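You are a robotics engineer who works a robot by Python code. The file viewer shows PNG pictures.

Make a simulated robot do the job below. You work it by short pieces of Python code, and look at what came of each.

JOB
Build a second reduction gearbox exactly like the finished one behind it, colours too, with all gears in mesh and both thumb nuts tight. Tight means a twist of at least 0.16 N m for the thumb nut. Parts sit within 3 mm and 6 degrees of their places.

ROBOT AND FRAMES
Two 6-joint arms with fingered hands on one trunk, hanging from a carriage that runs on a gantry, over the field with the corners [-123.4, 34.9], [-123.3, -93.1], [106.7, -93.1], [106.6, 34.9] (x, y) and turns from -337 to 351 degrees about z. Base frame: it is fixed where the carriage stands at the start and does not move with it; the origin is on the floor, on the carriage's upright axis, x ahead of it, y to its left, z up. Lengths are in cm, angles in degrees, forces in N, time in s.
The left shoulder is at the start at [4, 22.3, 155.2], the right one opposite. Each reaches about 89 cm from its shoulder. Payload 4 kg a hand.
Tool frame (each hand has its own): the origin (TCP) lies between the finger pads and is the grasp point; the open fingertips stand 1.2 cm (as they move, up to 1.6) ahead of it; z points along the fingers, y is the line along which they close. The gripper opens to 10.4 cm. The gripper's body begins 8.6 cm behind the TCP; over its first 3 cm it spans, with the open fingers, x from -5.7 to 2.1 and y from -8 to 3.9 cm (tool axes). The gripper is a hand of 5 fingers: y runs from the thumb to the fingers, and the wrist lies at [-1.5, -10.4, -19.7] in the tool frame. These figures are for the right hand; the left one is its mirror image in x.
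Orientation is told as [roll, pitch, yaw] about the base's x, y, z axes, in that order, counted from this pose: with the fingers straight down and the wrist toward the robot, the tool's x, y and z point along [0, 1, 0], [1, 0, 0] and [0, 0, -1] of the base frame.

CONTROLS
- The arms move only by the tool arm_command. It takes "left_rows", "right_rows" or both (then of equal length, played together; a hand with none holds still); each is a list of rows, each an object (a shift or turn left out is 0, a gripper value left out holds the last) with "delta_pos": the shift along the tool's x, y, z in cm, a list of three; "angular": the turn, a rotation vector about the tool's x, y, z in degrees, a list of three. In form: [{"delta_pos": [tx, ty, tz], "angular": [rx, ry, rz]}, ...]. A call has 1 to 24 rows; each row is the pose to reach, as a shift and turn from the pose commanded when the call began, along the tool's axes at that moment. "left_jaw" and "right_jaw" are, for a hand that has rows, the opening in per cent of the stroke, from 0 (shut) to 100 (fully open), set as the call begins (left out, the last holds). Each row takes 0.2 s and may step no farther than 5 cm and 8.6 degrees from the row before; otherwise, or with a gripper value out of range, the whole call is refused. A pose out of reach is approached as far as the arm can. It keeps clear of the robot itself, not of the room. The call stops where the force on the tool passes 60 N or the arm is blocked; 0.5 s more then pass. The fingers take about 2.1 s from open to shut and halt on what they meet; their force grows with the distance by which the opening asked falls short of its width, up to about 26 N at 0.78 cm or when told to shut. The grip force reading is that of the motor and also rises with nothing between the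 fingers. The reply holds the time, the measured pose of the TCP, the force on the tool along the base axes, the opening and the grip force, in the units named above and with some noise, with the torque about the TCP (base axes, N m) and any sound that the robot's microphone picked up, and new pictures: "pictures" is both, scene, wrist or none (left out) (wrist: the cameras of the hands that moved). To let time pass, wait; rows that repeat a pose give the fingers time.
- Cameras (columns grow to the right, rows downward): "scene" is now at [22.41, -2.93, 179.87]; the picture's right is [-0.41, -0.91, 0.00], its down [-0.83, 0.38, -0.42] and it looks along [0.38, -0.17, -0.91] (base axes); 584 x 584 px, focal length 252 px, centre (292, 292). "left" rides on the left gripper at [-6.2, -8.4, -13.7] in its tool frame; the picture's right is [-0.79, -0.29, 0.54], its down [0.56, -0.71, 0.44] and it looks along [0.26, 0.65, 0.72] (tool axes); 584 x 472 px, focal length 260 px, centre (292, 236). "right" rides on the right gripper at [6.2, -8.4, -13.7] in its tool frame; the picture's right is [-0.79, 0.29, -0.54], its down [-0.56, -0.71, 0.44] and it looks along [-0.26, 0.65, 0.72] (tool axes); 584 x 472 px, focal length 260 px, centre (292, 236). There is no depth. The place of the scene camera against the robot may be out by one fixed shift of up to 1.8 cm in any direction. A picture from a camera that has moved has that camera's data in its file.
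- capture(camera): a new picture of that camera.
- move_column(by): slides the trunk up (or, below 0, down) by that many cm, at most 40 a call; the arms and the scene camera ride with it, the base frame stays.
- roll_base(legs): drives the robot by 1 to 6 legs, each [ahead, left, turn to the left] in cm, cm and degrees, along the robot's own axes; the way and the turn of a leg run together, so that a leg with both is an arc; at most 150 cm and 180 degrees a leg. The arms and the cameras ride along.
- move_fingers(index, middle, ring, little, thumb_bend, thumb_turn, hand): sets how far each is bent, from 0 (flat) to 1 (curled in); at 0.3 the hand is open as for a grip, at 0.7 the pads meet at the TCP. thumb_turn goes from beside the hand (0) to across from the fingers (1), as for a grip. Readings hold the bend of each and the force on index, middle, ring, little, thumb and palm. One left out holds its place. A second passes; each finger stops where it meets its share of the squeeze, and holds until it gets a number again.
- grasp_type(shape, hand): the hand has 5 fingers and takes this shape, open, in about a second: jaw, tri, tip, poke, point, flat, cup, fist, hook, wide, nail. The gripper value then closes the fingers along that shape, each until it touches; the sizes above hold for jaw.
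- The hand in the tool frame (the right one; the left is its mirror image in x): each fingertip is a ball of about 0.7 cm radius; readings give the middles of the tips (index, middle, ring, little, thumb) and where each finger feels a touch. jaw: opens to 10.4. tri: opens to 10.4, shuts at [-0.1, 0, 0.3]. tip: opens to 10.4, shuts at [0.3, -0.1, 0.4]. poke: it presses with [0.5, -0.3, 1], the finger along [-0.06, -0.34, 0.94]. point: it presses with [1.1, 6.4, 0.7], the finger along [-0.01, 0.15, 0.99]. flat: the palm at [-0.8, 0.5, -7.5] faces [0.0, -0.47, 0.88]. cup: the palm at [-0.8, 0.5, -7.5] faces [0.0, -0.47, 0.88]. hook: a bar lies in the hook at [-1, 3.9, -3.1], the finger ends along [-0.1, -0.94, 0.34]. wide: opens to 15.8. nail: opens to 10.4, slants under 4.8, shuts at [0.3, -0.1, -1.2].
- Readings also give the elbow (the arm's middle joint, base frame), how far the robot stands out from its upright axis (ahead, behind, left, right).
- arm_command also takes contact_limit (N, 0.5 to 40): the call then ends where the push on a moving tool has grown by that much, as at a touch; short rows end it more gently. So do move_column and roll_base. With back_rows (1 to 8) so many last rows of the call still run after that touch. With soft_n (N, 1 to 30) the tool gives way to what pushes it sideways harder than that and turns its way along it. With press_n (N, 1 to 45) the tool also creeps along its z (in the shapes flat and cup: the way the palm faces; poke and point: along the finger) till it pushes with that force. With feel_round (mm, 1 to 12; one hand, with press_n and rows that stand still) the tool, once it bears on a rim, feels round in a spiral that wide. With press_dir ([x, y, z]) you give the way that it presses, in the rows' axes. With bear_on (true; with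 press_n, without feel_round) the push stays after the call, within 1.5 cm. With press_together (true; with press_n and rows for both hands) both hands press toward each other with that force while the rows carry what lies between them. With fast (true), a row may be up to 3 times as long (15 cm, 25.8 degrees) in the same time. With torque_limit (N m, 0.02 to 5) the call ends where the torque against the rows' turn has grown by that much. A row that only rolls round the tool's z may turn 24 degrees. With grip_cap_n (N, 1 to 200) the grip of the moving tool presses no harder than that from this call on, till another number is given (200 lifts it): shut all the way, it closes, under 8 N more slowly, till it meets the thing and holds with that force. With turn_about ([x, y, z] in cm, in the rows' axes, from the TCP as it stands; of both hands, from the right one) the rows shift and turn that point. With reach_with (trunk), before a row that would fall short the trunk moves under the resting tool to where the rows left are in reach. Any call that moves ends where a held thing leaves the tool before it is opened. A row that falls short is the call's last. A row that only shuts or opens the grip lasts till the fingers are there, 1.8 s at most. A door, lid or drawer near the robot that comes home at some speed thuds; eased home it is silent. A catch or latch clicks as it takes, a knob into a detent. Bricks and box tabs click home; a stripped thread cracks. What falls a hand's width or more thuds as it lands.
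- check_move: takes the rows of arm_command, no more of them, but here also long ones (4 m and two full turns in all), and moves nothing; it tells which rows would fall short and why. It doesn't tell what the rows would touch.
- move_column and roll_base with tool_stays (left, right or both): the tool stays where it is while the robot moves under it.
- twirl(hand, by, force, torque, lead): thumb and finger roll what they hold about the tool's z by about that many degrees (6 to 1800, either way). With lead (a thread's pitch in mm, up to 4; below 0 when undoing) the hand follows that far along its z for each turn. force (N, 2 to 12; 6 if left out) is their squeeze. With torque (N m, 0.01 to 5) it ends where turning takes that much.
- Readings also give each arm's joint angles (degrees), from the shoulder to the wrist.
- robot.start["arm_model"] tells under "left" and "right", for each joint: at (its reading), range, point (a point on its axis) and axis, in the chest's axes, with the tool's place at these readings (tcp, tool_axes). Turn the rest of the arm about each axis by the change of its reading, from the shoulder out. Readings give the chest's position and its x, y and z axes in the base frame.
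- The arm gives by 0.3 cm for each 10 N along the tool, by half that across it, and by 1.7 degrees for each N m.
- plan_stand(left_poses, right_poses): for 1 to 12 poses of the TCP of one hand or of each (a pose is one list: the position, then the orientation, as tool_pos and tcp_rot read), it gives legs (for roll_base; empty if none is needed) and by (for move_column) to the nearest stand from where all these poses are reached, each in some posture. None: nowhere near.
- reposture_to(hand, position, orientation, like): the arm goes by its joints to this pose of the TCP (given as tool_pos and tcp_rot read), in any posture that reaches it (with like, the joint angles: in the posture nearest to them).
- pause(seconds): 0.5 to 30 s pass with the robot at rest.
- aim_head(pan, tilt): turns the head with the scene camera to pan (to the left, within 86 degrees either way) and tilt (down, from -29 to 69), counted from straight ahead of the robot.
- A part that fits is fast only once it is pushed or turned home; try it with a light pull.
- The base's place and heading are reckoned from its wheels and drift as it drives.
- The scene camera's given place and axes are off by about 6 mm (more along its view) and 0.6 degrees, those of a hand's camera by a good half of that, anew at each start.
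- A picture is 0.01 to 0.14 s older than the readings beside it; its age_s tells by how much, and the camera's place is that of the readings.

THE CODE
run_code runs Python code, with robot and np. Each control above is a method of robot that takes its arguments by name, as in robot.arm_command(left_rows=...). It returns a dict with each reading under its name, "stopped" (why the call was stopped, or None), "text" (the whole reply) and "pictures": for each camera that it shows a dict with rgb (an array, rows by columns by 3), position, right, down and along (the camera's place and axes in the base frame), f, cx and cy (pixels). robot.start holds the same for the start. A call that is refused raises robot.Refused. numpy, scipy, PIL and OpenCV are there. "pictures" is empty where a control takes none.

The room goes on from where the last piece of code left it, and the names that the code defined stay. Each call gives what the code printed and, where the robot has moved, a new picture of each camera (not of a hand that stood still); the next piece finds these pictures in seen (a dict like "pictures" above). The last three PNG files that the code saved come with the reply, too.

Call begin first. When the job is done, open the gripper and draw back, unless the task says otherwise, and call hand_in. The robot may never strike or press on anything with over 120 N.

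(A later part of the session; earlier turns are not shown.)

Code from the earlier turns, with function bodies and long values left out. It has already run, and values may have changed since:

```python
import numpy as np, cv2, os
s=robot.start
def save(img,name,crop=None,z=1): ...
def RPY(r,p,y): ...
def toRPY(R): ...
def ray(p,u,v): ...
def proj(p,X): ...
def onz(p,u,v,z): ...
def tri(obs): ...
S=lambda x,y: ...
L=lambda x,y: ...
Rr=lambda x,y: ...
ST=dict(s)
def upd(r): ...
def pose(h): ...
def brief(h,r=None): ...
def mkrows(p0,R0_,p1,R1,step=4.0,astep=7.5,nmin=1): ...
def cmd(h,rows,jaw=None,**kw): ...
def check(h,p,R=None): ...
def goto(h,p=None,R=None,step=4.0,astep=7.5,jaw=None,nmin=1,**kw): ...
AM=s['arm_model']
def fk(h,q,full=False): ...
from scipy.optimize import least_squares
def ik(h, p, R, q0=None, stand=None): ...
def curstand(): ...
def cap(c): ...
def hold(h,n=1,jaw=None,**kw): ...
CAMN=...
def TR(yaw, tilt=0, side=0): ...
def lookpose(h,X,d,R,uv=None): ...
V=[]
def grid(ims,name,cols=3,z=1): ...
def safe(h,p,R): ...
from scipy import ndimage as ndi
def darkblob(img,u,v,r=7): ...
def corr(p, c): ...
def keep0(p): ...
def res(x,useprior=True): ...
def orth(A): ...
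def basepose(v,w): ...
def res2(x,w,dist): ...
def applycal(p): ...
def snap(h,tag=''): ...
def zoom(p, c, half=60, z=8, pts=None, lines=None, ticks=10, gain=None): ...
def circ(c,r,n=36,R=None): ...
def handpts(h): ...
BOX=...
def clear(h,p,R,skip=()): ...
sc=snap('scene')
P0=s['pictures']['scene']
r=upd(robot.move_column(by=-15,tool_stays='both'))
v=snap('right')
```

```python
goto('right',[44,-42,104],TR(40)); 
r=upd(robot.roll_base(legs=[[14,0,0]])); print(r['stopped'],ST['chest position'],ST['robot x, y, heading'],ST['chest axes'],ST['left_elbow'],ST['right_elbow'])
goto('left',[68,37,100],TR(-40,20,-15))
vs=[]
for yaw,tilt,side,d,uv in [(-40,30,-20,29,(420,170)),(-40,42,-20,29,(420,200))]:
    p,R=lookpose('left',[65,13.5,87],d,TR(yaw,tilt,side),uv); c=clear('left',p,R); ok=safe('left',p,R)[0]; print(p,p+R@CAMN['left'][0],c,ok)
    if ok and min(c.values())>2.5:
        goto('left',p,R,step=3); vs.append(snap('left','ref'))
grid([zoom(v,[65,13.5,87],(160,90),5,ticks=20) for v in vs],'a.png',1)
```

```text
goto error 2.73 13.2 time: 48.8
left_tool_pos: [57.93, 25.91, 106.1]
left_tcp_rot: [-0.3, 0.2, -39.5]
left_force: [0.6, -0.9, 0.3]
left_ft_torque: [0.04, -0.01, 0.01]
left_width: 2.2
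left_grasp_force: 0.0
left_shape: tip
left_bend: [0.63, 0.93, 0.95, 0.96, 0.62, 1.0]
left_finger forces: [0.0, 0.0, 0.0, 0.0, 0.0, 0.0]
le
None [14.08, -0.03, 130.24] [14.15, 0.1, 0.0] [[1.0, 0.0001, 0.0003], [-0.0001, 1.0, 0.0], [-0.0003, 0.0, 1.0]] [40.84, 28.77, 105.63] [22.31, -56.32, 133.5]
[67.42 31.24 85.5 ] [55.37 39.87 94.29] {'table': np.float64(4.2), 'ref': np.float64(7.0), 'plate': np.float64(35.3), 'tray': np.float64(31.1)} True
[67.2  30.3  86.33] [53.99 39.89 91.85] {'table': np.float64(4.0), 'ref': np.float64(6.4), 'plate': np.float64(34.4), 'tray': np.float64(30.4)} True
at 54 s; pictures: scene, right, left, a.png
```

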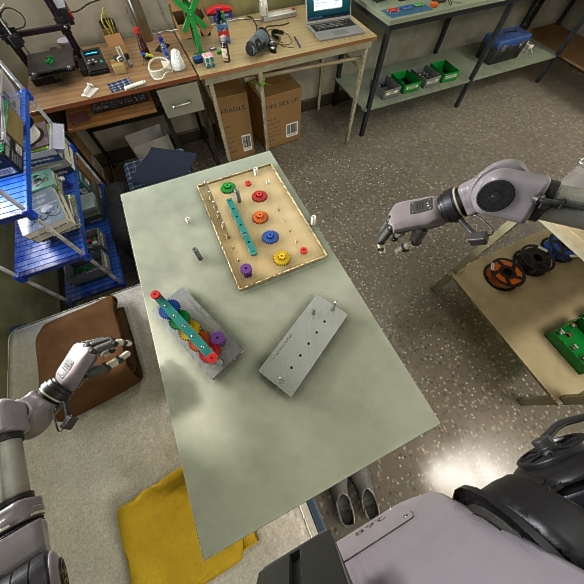

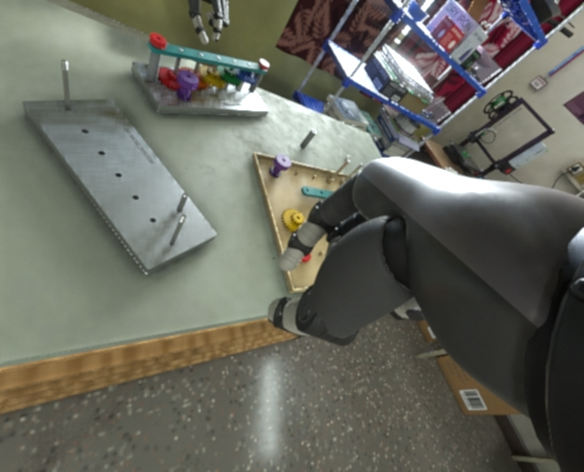

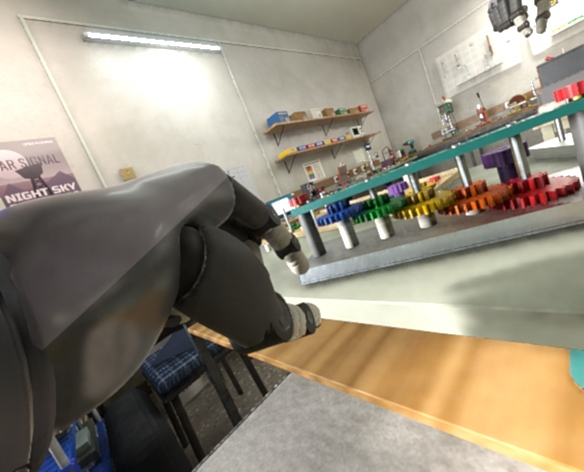

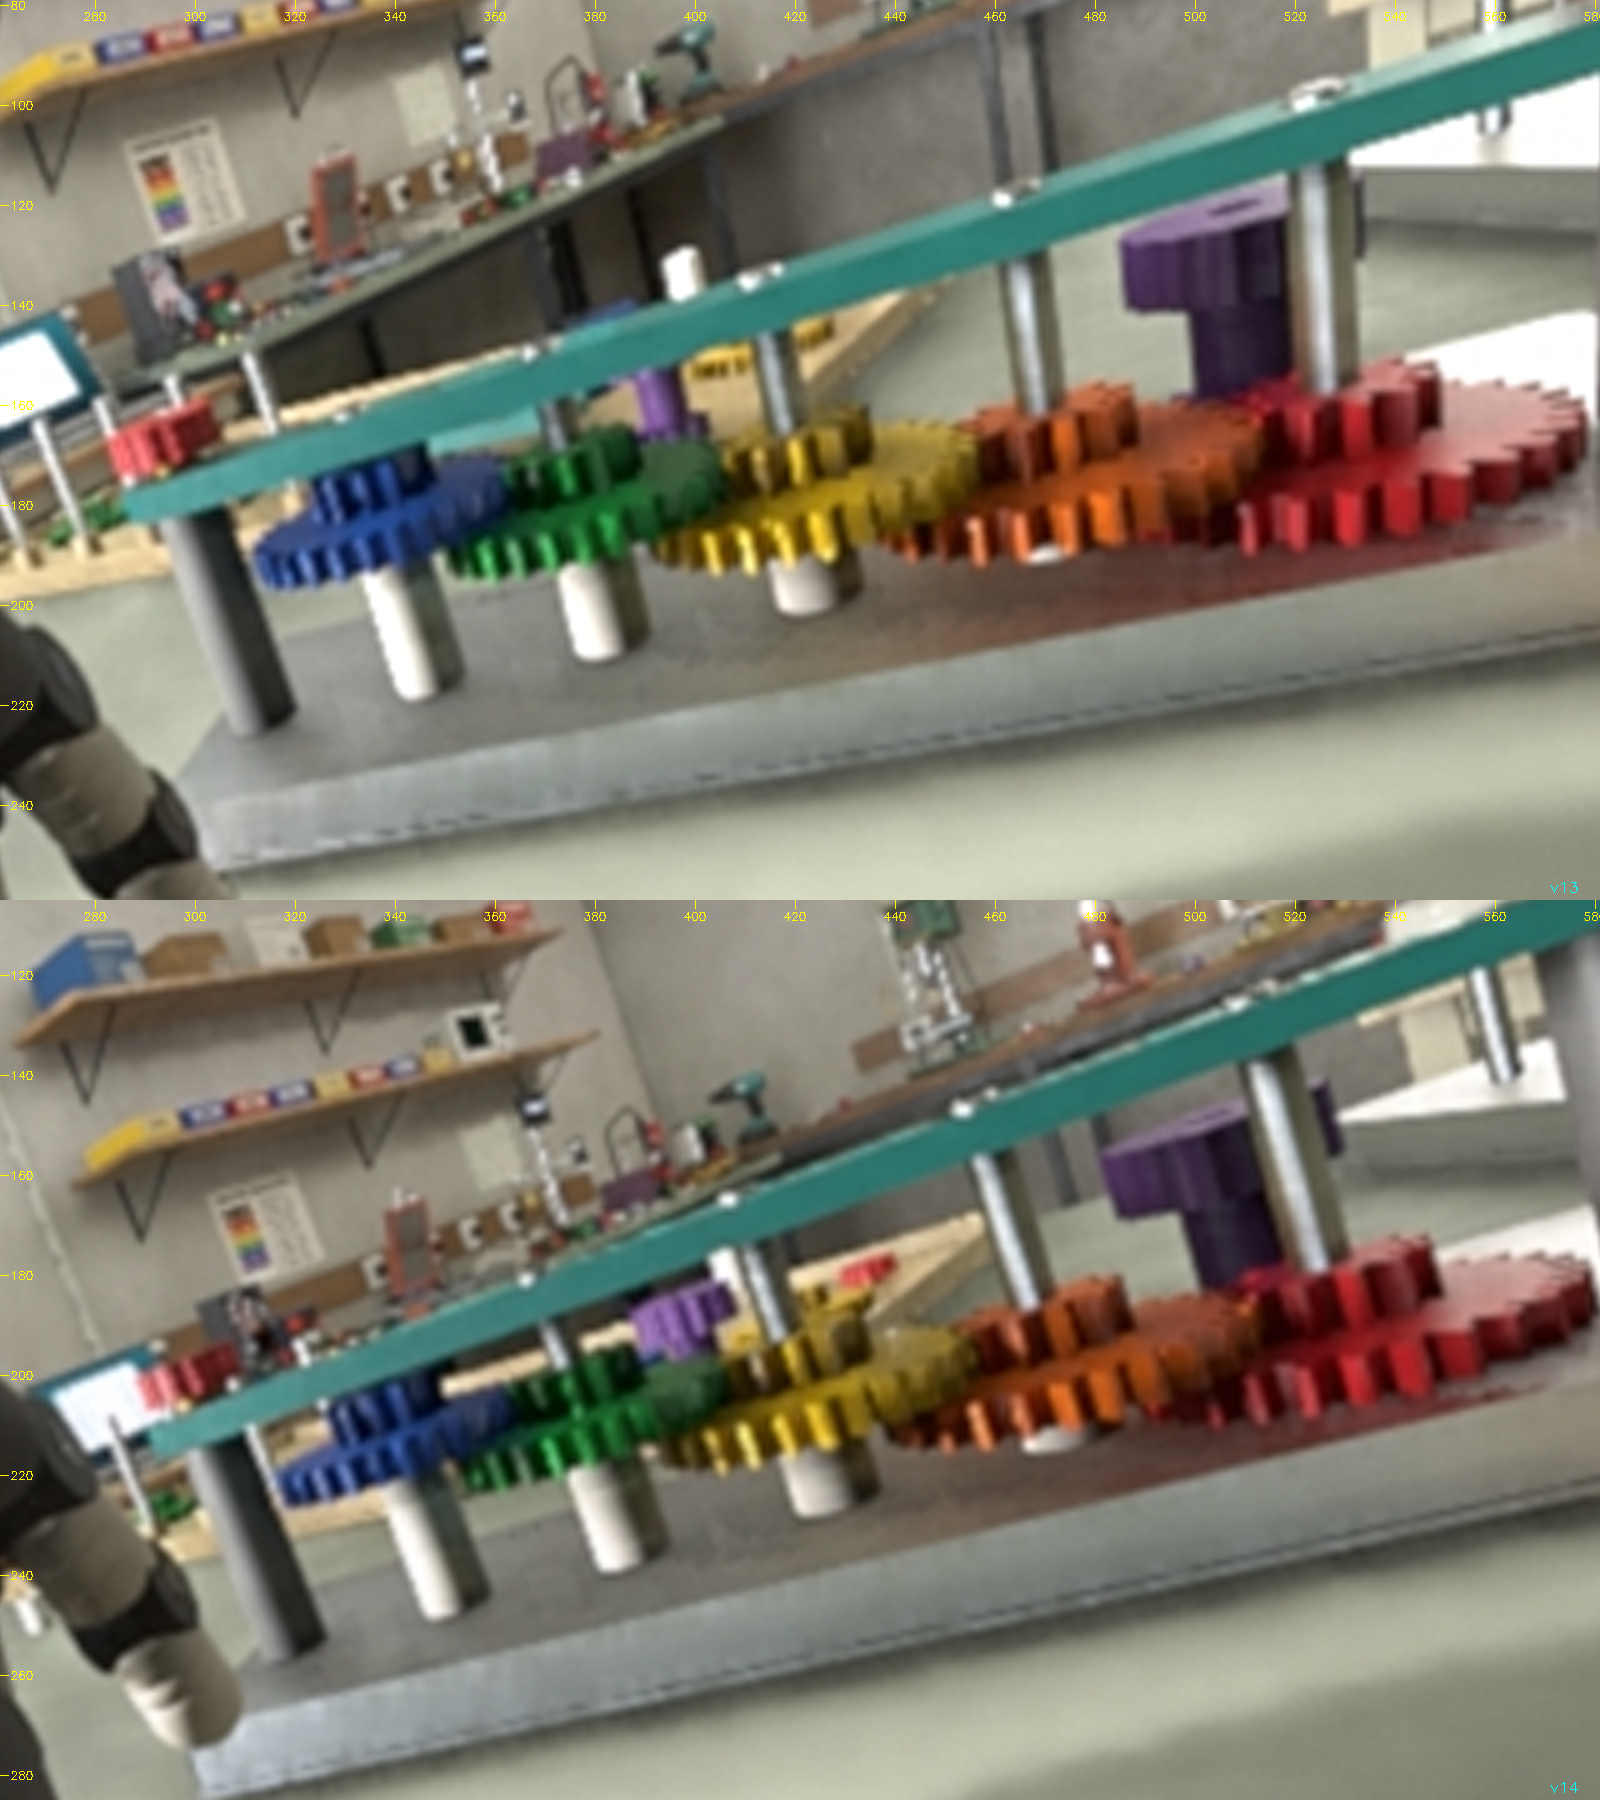

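```python
print(ST['right_joint angles']); brief('right')
# refine shaft tops of the reference from top views
def axpt(o,a,s_,z,t=0): return np.array([o[0]+s_*np.cos(np.radians(a))-t*np.sin(np.radians(a)),o[1]+s_*np.sin(np.radians(a))+t*np.cos(np.radians(a)),z])
def cyl(c,r,z0,z1): return [circ([c[0],c[1],z0],r),circ([c[0],c[1],z1],r)]
def refmodel(o,a,z0):
    Ls=[]
    for k in range(5):
        c=axpt(o,a,4.08*k,0); b=z0+0.9*k
        if k: Ls+=cyl(c,0.7,z0,b)[:1]
        Ls+=cyl(c,3.0,b,b+0.7)+cyl(c,1.4,b+0.7,b+1.6)[1:]+[circ([c[0],c[1],z0+6.5],0.3)]
    for s_ in(-4.3,16.32+4.3):
        c=axpt(o,a,s_,0); Ls+=cyl(c,0.7,z0,z0+5.7)+cyl(c,1.1,z0+6.3,z0+7.4)
    return Ls
Ls=refmodel((57.66,10.76),21.8,83.8)
grid([zoom(v,[65,13.5,87],(160,90),5,ticks=20,lines=Ls) for v in vs],'a.png',1)
grid([zoom(V[9],[62,12,87],(130,110),5,ticks=20,lines=Ls)],'b.png',1)
```

```text
[-12.6, 96.8, 0.0, 118.7, 114.0, -41.6, -36.2]
right t 54.2 pos [56.88, -39.41, 104.09] rot [1.6, -2.6, 52.9] F [-0.2, 0.2, -0.3] T [0.0, -0.02, 0.01] w 2.17 g 0.0 ff [0.0, 0.1, 0.0, 0.0, 0.0, 0.0] stop None
at 54 s; pictures: a.png, b.png
```

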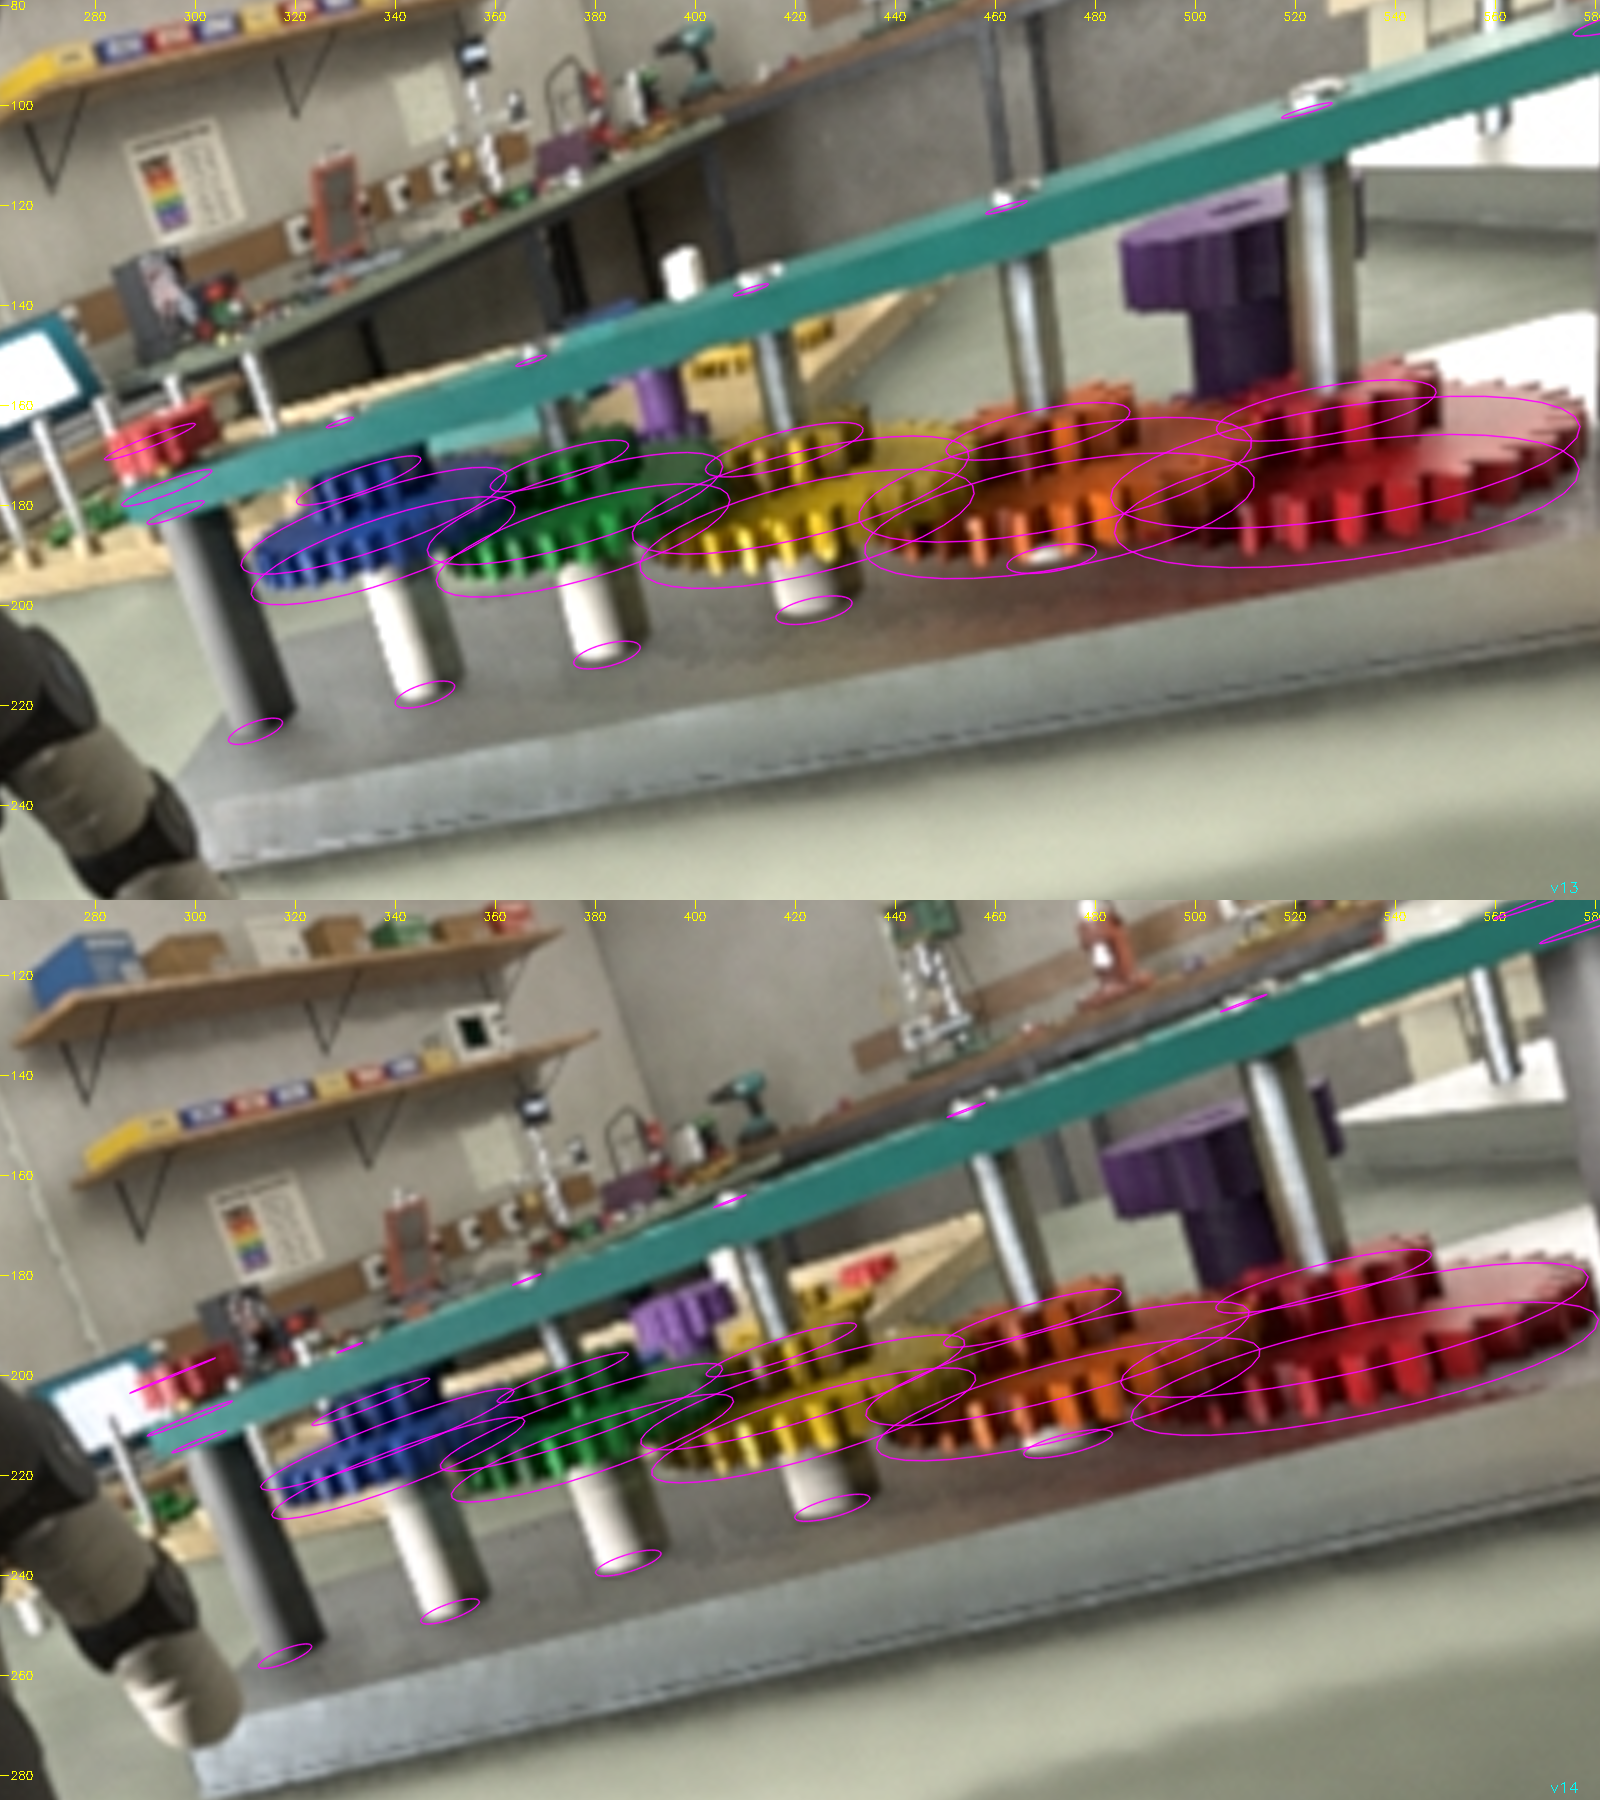

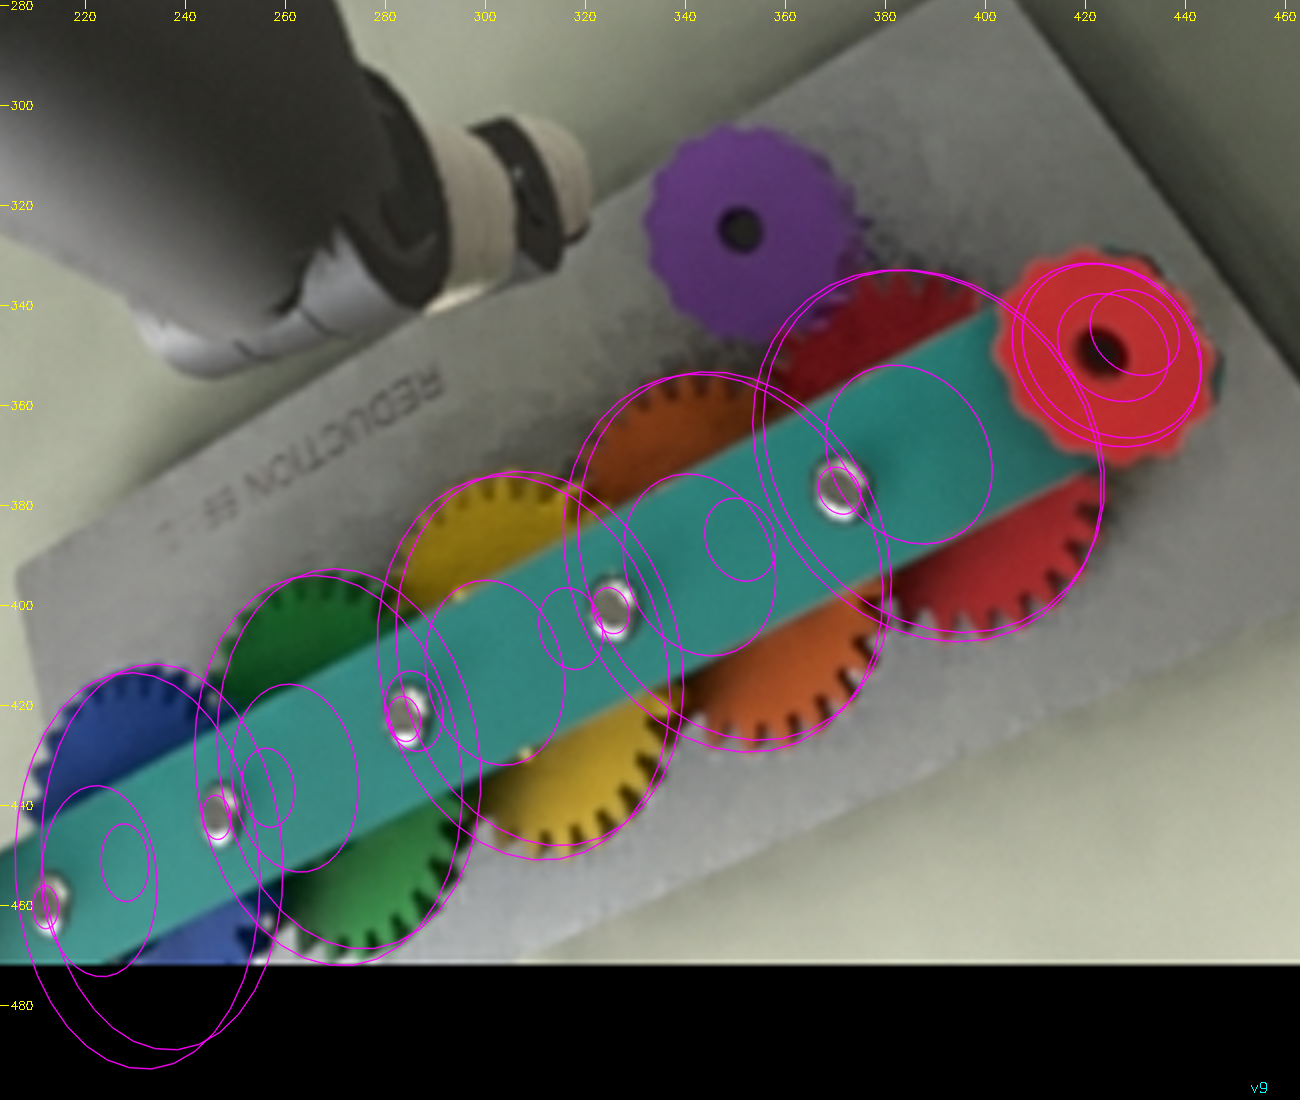

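```python
goto('left',[66,34,104],TR(-40,10,0)); brief('left')
q,e,el=ik('right',[60,-38,103],TR(20),AM['right']['at']); print(q,e,el)
r=upd(robot.reposture_to(hand='right',position=[60,-38,103],orientation=toRPY(TR(20)).tolist(),like=q.tolist())); print(r['stopped'],ST['right_joint angles']); brief('right')
r=upd(robot.move_column(by=6)); print(ST['chest position'],ST['left_elbow'],ST['right_elbow'])
r=upd(robot.roll_base(legs=[[26,8,0]])); print(r['stopped'],ST['chest position'],ST['robot x, y, heading'],ST['stands out']); brief('right'); brief('left')
```

```text
left t 55.7 pos [66.03, 34.36, 104.09] rot [0.0, -10.2, -39.9] F [0.6, 0.2, 0.9] T [0.01, 0.01, 0.01] w 2.2 g 0.1 ff [0.1, 0.1, 0.0, 0.0, 0.1, 0.1] stop None
[  0.98  59.85   0.   128.01  57.07 -72.88  14.11] 1.0486986674658633e-12 [  7.32 -52.05 -17.23]
None [1.5, 58.6, 0.0, 127.5, 56.7, -73.8, 13.4]
right t 57.5 pos [60.07, -37.91, 102.88] rot [0.1, 0.2, 19.9] F [0.3, 0.5, 0.2] T [0.01, -0.01, 0.02] w 2.17 g 0.0 ff [0.1, 0.0, 0.0, 0.0, 0.1, 0.0] stop None
[14.12, 0.02, 136.21] [27.64, 46.49, 113.37] [21.55, -51.78, 118.63]
None [39.97, 7.96, 136.26] [39.76, 7.82, -0.1] [56.7, 9.4, 54.3, 60.1]
right t 61.3 pos [85.95, -30.0, 108.94] rot [0.1, 0.1, 19.9] F [1.0, -0.3, -0.1] T [0.02, 0.03, 0.0] w 2.17 g 0.0 ff [0.0, 0.0, 0.0, 0.1, 0.0, 0.0] stop None
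left t 61.3 pos [91.85, 42.18, 109.97] rot [-0.2, -10.2, -40.1] F [-0.1, 0.2, 0.5] T [0.04, 0.05, 0.02] w 2.2 g 0.0 ff [0.0, 0.0, 0.0, 0.0, 0.1, 0.1] stop None
at 61 s; pictures: scene, right, left
```

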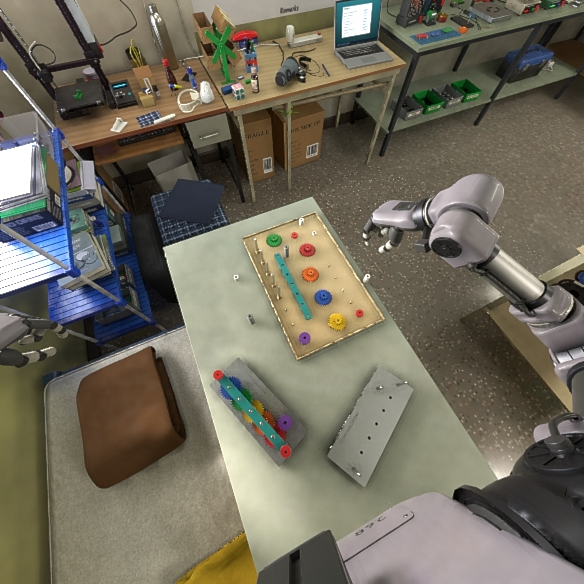

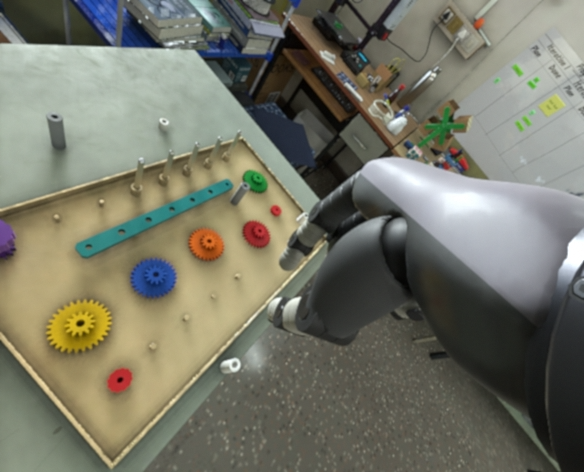

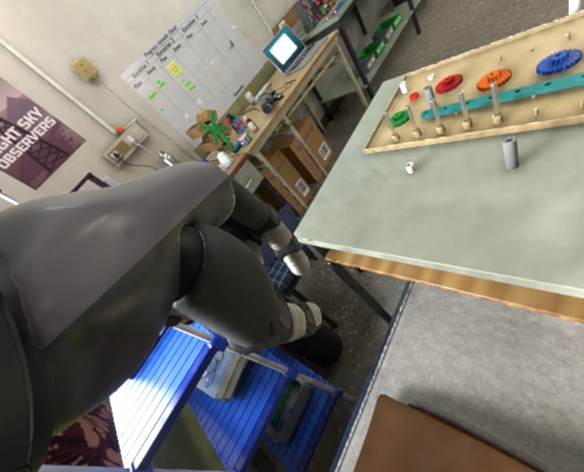

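```python
sc=snap('scene'); vl=snap('left'); print('shelf',tri([(sc,67,240),(vl,218,343)]))
BOX['ref']=((65,13.7,87),(15,6,4.6),22)
def view(h,X,d,yaw,tilt=0,side=0,uv=None,zmin=94,tag='',mc=2.0):
    p,R=lookpose(h,X,d,TR(yaw,tilt,side),uv)
    if p[2]<zmin: p[2]=zmin
    c=clear(h,p,R); ok,t=safe(h,p,R)
    if ok and min(c.values())>mc:
        goto(h,p,R); return snap(h,tag)
    print('skip',yaw,tilt,side,p,{k:float(a) for k,a in c.items()},t[:160]); return None
goto('left',[80,24,108],TR(-50))
tv=[]
for X,d,yaw,tilt,uv in [([104,-7,86],26,10,0,(190,170)),([104,-7,86],28,50,0,(190,170)),([108,-22,83],30,0,-10,(190,190)),([108,-22,83],30,40,-10,(190,190)),([86,-20,83],32,10,-10,(170,190)),([86,-20,83],32,60,-10,(170,190))]:
    v=view('right',X,d,yaw,tilt,0,uv,zmin=96,tag='tray')
    if v: tv.append(v)
print([v['id'] for v in tv]); grid(tv,'a.png',3)
```

```text
shelf (array([153.23,  60.49,  73.73]), [[12.2, 9.4], [-16.5, -3.1]])
goto error 4.45 2.8 time: 62.8
left_tool_pos: [82.33, 27.78, 108.33]
left_tcp_rot: [0.1, -2.1, -48.1]
left_force: [0.3, 0.1, 0.1]
left_ft_torque: [0.01, 0.0, 0.03]
left_width: 2.2
left_grasp_force: 0.0
left_shape: tip
left_bend: [0.63, 0.93, 0.95, 0.96, 0.62, 1.0]
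left_finger forces: [0.0, 0.0, 0.0, 0.0, 0.0, 0.0]
left
skip 40 -10 0 [108.51 -34.99  96.  ] {'table': 12.1, 'ref': 41.2, 'plate': 30.4, 'tray': 2.9} right hand would fall short: row 1 (row 1: the arm is stretched; short by 1.6 cm and 7.0 degrees; the last pose is in reach with the trunk moved by -15.0 cm; wi
[17, 18, 19, 20, 21]
at 71 s; pictures: scene, right, left, a.png
```

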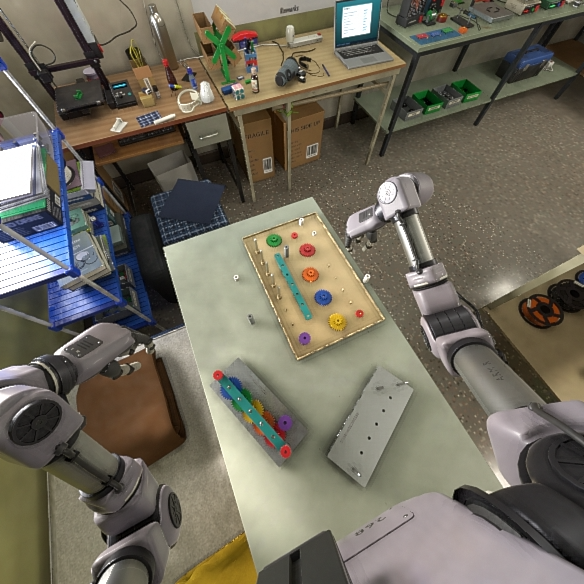

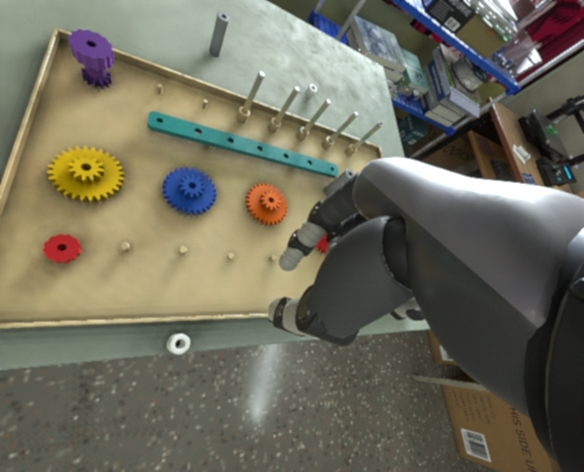

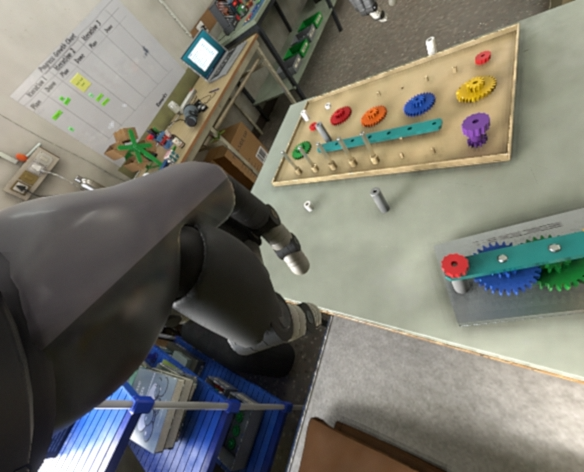

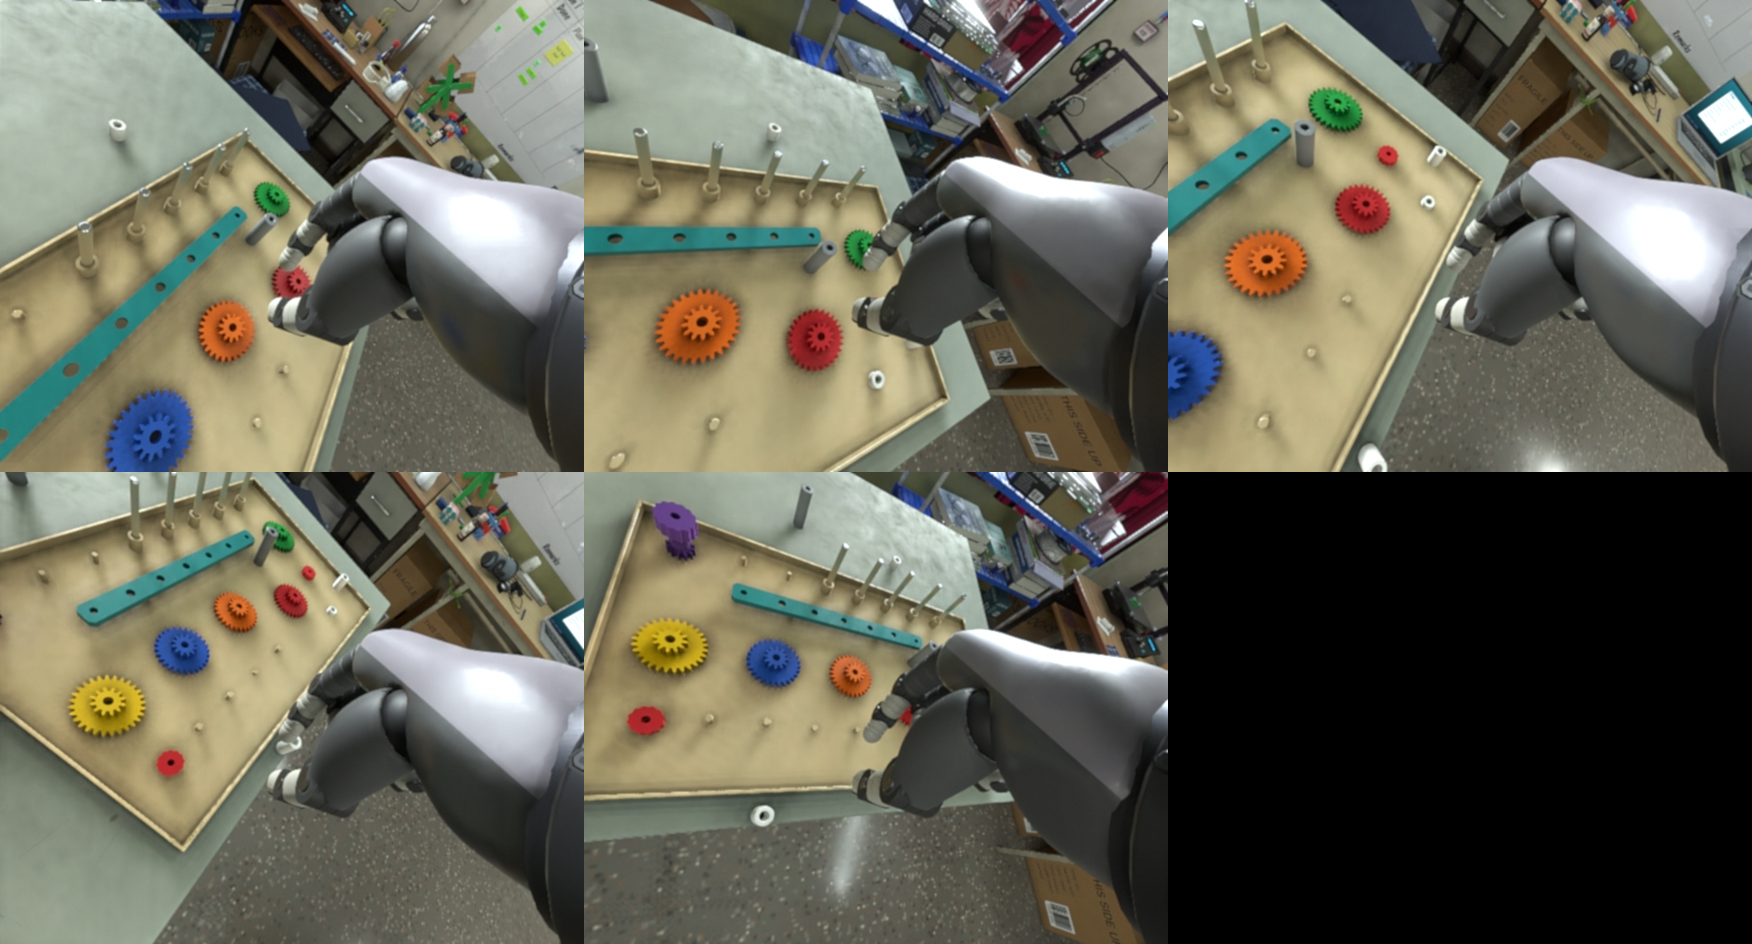

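```python
def T_(*o): return tri([(V[k],u,v) for k,u,v in o])
def TB(*o):
    ob=[]
    for k,u,v in o:
        b=darkblob(V[k]['rgb'],u,v,7); ob.append((V[k],b[0],b[1]) if b else (V[k],u,v))
    return tri(ob)
PT={}
for n,r in dict(
 sh1=T_((17,85,228),(18,56,132),(21,261,75)),sh2=T_((17,146,192),(18,133,146),(21,296,89)),sh3=T_((17,188,166),(18,194,155),(21,327,101)),sh4=T_((17,222,147),(18,241,163),(21,355,114)),sh5=T_((17,245,132),(18,277,170),(21,380,124)),
 orange=TB((17,232,327),(18,118,321),(19,99,259),(20,238,136),(21,270,200)),blue=TB((17,155,437),(20,185,173),(21,192,185)),yellow=TB((20,108,229),(21,86,167)),
 red=TB((18,237,337),(19,198,204),(20,293,126)),green=TB((17,272,193),(19,170,101)),post2=T_((17,270,217),(18,246,247),(19,137,128)),post1=T_((21,223,17),(16,511,140)),
 spA=T_((17,118,124),(18,190,128),(21,313,87)),spS=T_((18,294,379),(19,261,201)),spB=T_((19,273,150),(20,345,104)),spT=T_((20,294,272),(21,179,344)),
 nut1=TB((20,171,291),(21,62,248)),nut2=T_((19,221,154),(20,310,100)),knob=T_((21,91,44),(16,0,0)),
 br0=T_((20,93,138),(21,159,121)),br6=T_((17,237,215),(18,145,236),(19,106,130),(20,246,67),(21,333,169))).items():
    PT[n]=r[0]; print(n,r)
```

```text
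sh1 (array([93.79, -6.42, 89.83]), [[-2.6, 1.5], [0.7, 1.1], [1.2, -0.4]])
sh2 (array([98.59, -6.53, 89.99]), [[-2.3, 2.3], [0.4, -0.5], [1.6, 0.1]])
sh3 (array([103.51,  -6.36,  89.98]), [[-1.5, 1.1], [-0.7, -0.7], [1.6, 0.5]])
sh4 (array([108.45,  -6.45,  90.  ]), [[-1.1, 1.1], [-0.0, 0.0], [1.2, -0.3]])
sh5 (array([113.4 ,  -6.25,  89.8 ]), [[0.1, 0.9], [1.0, -0.8], [-0.6, -0.0]])
orange (array([ 97.34, -19.67,  83.79]), [[-1.6, 0.8], [0.2, 0.1], [0.1, 0.1], [0.8, -0.1], [0.4, -0.0]])
blue (array([ 87.68, -19.72,  83.75]), [[-1.8, 1.0], [0.8, 0.1], [0.5, 0.1]])
yellow (array([ 78.08, -19.86,  83.72]), [[0.1, 0.3], [0.2, -0.2]])
red (array([108.13, -22.86,  81.27]), [[0.3, -1.2], [-0.5, 0.6], [0.6, 0.4]])
green (array([116.46, -13.34,  82.58]), [[1.2, -2.6], [-0.6, 3.7]])
post2 (array([108.21, -15.15,  87.5 ]), [[-0.4, 1.6], [0.6, 0.1], [-0.7, -1.9]])
post1 (array([89.42,  4.65, 87.1 ]), [[0.1, 0.0], [0.1, 0.0]])
spA (array([106.2 ,   4.04,  83.65]), [[-1.3, 1.7], [0.4, -0.6], [0.9, 0.0]])
spS (array([112.69, -28.74,  82.97]), [[0.1, 0.1], [-0.1, 0.0]])
spB (array([119.62, -26.19,  84.32]), [[-1.1, -0.5], [0.7, 0.5]])
spT (array([ 87.44, -36.19,  84.75]), [[-0.0, -0.1], [-0.1, 0.1]])
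nut1 (array([ 77.6 , -27.71,  83.18]), [[0.1, 0.4], [0.3, -0.3]])
nut2 (array([115.18, -21.38,  82.61]), [[-0.2, -0.1], [0.1, 0.1]])
knob (array([70.99, 27.67, 95.5 ]), [[-17.7, -346.6], [833.5, 268.1]])
br0 (array([ 83.55, -11.94,  83.44]), [[0.3, 1.1], [0.5, -0.8]])
br6 (array([102.51, -14.74,  89.26]), [[8.7, 24.4], [48.1, 0.9], [-27.8, 19.5], [5.1, -10.5], [-7.7, -14.9]])
at 71 s; pictures: none, as the robot has not moved
```

```python
HANDPOLY=np.array([(584,180),(480,170),(400,152),(365,155),(345,178),(305,205),(274,250),(262,300),(270,335),(330,352),(400,325),(440,375),(520,440),(530,472),(584,472)],np.float32)
def inhand(p,uv):
    if p['cam']=='scene' or p.get('nomask'): return np.zeros(len(uv),bool)
    u=uv[:,0] if p['cam']=='right' else 584-uv[:,0]
    return np.array([cv2.pointPolygonTest(HANDPOLY,(float(a),float(b)),False)>=0 for a,b in zip(u,uv[:,1])])
def samp(img,uv):
    return np.stack([ndi.map_coordinates(img[...,c],[uv[...,1]-.5,uv[...,0]-.5],order=1,mode='nearest') for c in range(3)],-1)
def cylpts(p,c,r,z0,z1,parts='tsb',ax=None,n=20):
    # silhouette sample points + tangents of an upright (or tilted: axis ax through c at z1) cylinder
    ax=np.array([0,0,1.]) if ax is None else ax/np.linalg.norm(ax)
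    top=np.array([c[0],c[1],z1]); bot=top-ax*(z1-z0); w=p['position']-top; w=w-ax*(w@ax); D=np.linalg.norm(w); e1=w/D; e2=np.cross(ax,e1)
    X=[];Tn=[]
    if 't' in parts:
        a=np.linspace(0,2*np.pi,n,endpoint=False); X+=list(top+r*(np.outer(np.cos(a),e1)+np.outer(np.sin(a),e2))); Tn+=list(np.outer(-np.sin(a),e1)+np.outer(np.cos(a),e2))
    if 'f' in parts:
        a=np.linspace(np.pi/2,1.5*np.pi,n//2); X+=list(top+r*(np.outer(np.cos(a),e1)+np.outer(np.sin(a),e2))); Tn+=list(np.outer(-np.sin(a),e1)+np.outer(np.cos(a),e2))
    if 'b' in parts:
        a=np.linspace(-1.3,1.3,n//2); X+=list(bot+r*(np.outer(np.cos(a),e1)+np.outer(np.sin(a),e2))); Tn+=list(np.outer(-np.sin(a),e1)+np.outer(np.cos(a),e2))
    if 's' in parts:
        th=np.arccos(min(1,r/D))
        for sg in(1,-1):
            for t in np.linspace(0.08,0.92,n//2): X.append(bot+(top-bot)*t+r*(e1*np.cos(th)+sg*e2*np.sin(th))); Tn.append(ax)
    return np.array(X),np.array(Tn)
def edgefit(views,model,x0,sig=None,ranges=(4,3,2,1.5,1.5),verbose=False):
    x=np.array(x0,float); sig=np.ones(len(x)) if sig is None else np.array(sig,float); xi=x.copy()
    for v in views:
        if 'F' not in v: v['F']=cv2.GaussianBlur(v['rgb'].astype(np.float32),(0,0),0.5)
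    for rg in ranges:
        data=[]
        for v in views:
            X,Tn=model(v,x); uv=proj(v,X); t=proj(v,X+Tn*0.01)-uv; t/=np.linalg.norm(t,axis=1)[:,None]+1e-12; nn=np.c_[-t[:,1],t[:,0]]
            ss=np.arange(-rg,rg+.01,.125); Q=uv[:,None]+nn[:,None]*ss[None,:,None]
            g=np.linalg.norm(samp(v['F'],Q+nn[:,None]*.6)-samp(v['F'],Q-nn[:,None]*.6),axis=2)
            k=(g*np.exp(-(ss/rg)**2*.5)).argmax(1); 
            # climb to the local maximum of the unweighted gradient
            for _ in range(6):
                ar=np.arange(len(k)); up=np.minimum(k+1,len(ss)-1); dn=np.maximum(k-1,0); k=np.where(g[ar,up]>g[ar,k],up,np.where(g[ar,dn]>g[ar,k],dn,k))
            gm=g[np.arange(len(k)),k]
            ok=(k>0)&(k<len(ss)-1)&(gm>8)&~inhand(v,uv)&(uv[:,0]>4)&(uv[:,0]<580)&(uv[:,1]>4)&(uv[:,1]<v['rgb'].shape[0]-4)
            data.append((v,ok,uv+nn*ss[k][:,None],nn,np.sqrt(np.minimum(gm,40)/40)))
        def f(x,split=False):
            out=[(((proj(v,model(v,x)[0])-q)*nn).sum(1)*w)[ok] for v,ok,q,nn,w in data]
            return out if split else np.r_[np.concatenate(out)/0.5,(x-xi)/sig]
        x=least_squares(f,x,loss='soft_l1').x
    rr=f(x,True); info=[(v['id'],len(a),round(float(np.sqrt(np.mean(a**2))),2) if len(a) else None) for v,a in zip(views,rr)]
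    return x,info
def visible(v,X):
    uv=proj(v,X); return (np.asarray(X)-v['position'])@v['along']>3 and 8<uv[0]<576 and 8<uv[1]<464 and not inhand(v,uv[None])[0]
def cyllines(p,c,r,z0,z1,ax=None):
    X,_=cylpts(p,c,r,z0,z1,'t',ax,36); B,_=cylpts(p,c,r,z0,z1,'b',ax,36); S_,_=cylpts(p,c,r,z0,z1,'s',ax,4)
    return [np.vstack([X,X[:1]]),B,S_[:2],S_[2:]]
TV=[V[k] for k in range(16,22)]
ims=[]
for n,h in(('post1',5.7),('post2',5.7),('spA',1.8),('spS',.9),('spB',2.7),('spT',3.6)):
    c=PT[n]; vs=[v for v in TV if visible(v,c)]
    x,info=edgefit(vs,lambda v,x:cylpts(v,x[:2],x[4],x[2],x[3],'fsb'),[c[0],c[1],c[2]-h,c[2],0.8],[1,1,1,1,.1]); print(n,x,x[3]-x[2],info); PT[n]=np.array([x[0],x[1],x[3]])
    for v in vs[-3:]: ims.append(zoom(v,[x[0],x[1],(x[2]+x[3])/2],28,5,lines=cyllines(v,x[:2],x[4],x[2],x[3]),ticks=0))
grid(ims,'a.png',6)
```

```text
post1 [89.52  4.84 81.58 86.82  0.8 ] 5.243580743955292 [(16, 38, 0.46), (21, 36, 0.46)]
post2 [107.87 -15.45  82.3   87.68   0.77] 5.380344381050122 [(16, 35, 0.49), (17, 36, 0.74), (18, 34, 0.25), (19, 35, 0.43), (20, 35, 0.87)]
spA [106.43   4.23  81.75  83.11   0.75] 1.3607301587649658 [(16, 26, 0.45), (17, 28, 0.4), (18, 33, 0.67), (21, 35, 0.63)]
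spS [112.44 -28.71  82.67  82.75   0.78] 0.07895338046742495 [(16, 37, 0.59), (18, 37, 0.4), (19, 34, 0.53), (20, 38, 0.59)]
spB [118.82 -26.34  82.45  84.79   0.83] 2.3429602285910818 [(16, 38, 0.69), (19, 36, 0.36), (20, 37, 0.62)]
spT [ 87.56 -36.19  81.64  84.43   0.86] 2.7870964239084657 [(21, 40, 0.24)]
at 71 s; pictures: a.png
```

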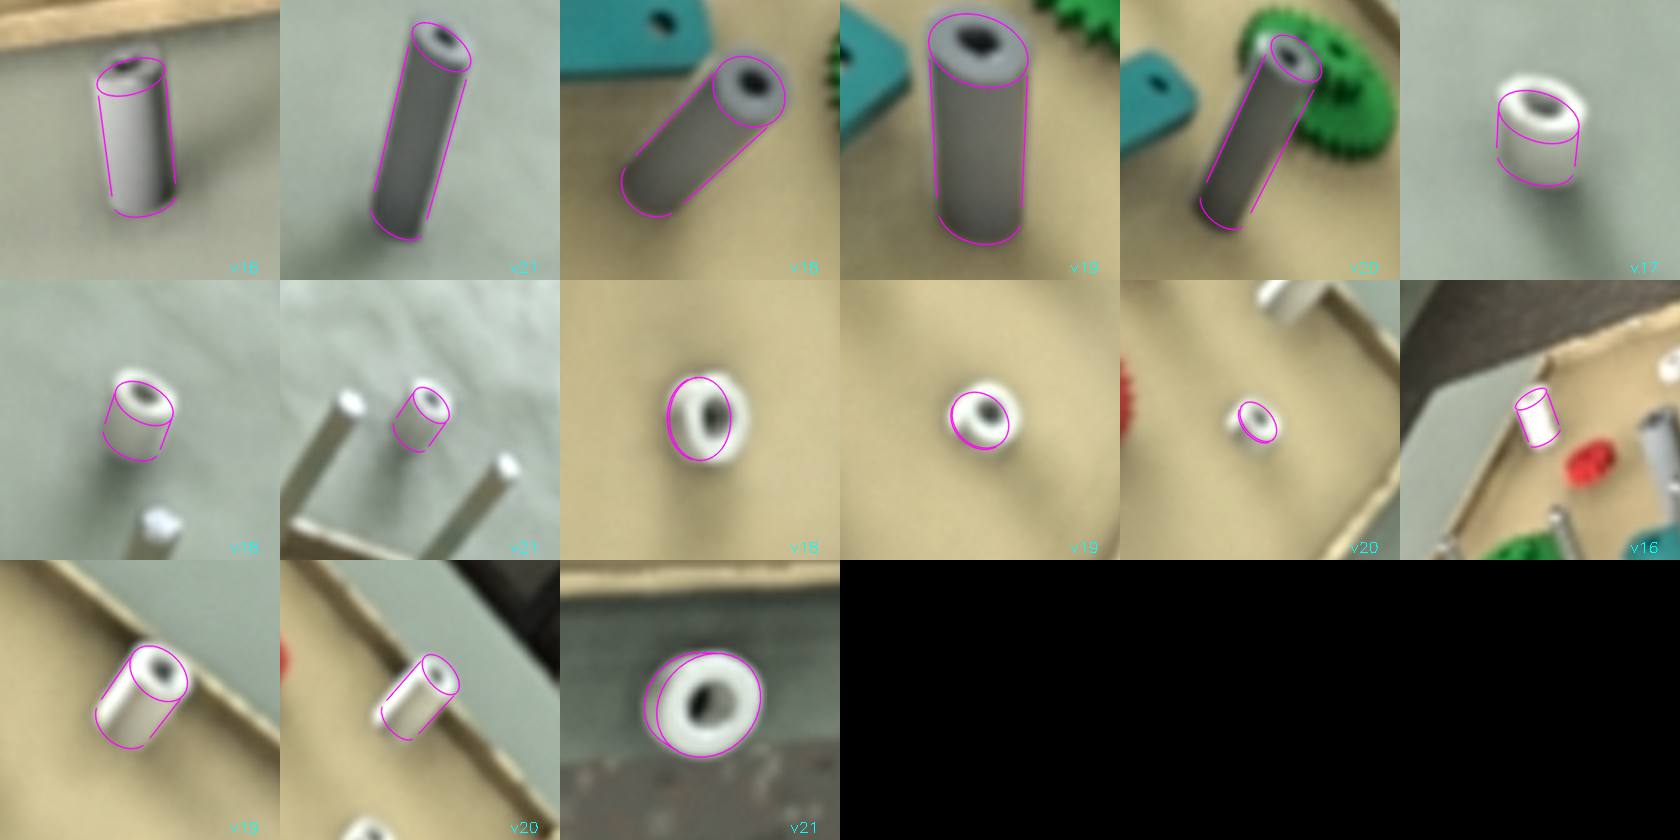

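```python
ims=[]
for n in ('sh1','sh2','sh3','sh4','sh5'):
    c=PT[n]; vs=[v for v in TV if visible(v,c) and visible(v,c-[0,0,5])]
    x,info=edgefit(vs,lambda v,x:cylpts(v,x[:2],x[3],84.5,x[2],'fs'),[c[0],c[1],c[2],0.4],[1,1,1,.05]); print(n,x,info); PT[n]=x[:3]
x=PT['sh1']
for k in(17,18,20,21):
    v=V[k]; ims.append(zoom(v,[x[0],x[1],86],45,8,lines=cyllines(v,x[:2],.4,83.7,x[2])+[circ([x[0],x[1],82.2],.75),circ([x[0],x[1],83.7],.75)],ticks=10))
grid(ims,'a.png',2)
ims=[]
for n,ks in(('yellow',(20,21,16)),('orange',(18,19,21))):
    c=PT[n]
    for k in ks:
        ims.append(zoom(V[k],c-[0,0,.8],48,6,lines=cyl(c,3,82.2,82.95)+cyl(c,1.4,82.95,83.8)[1:]+[circ([c[0],c[1],83.8],.45)],ticks=0))
grid(ims,'b.png',3)
```

```text
sh1 [93.76 -6.34 89.84  0.38] [(16, 27, 0.92), (17, 9, 0.59), (18, 30, 0.52), (20, 29, 0.36), (21, 30, 0.33)]
sh2 [98.6  -6.56 89.55  0.39] [(16, 30, 0.56), (17, 19, 0.64), (18, 26, 0.46), (21, 29, 0.52)]
sh3 [103.51  -6.43  89.51   0.39] [(16, 29, 0.49), (17, 18, 0.5), (18, 29, 0.45), (21, 30, 0.38)]
sh4 [108.53  -6.48  89.61   0.39] [(16, 30, 0.33), (17, 22, 0.46), (18, 30, 0.39), (19, 29, 0.48), (21, 29, 0.51)]
sh5 [113.52  -6.37  89.53   0.39] [(16, 28, 0.46), (17, 24, 0.36), (18, 26, 0.4), (21, 30, 0.39)]
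at 71 s; pictures: a.png, b.png
```

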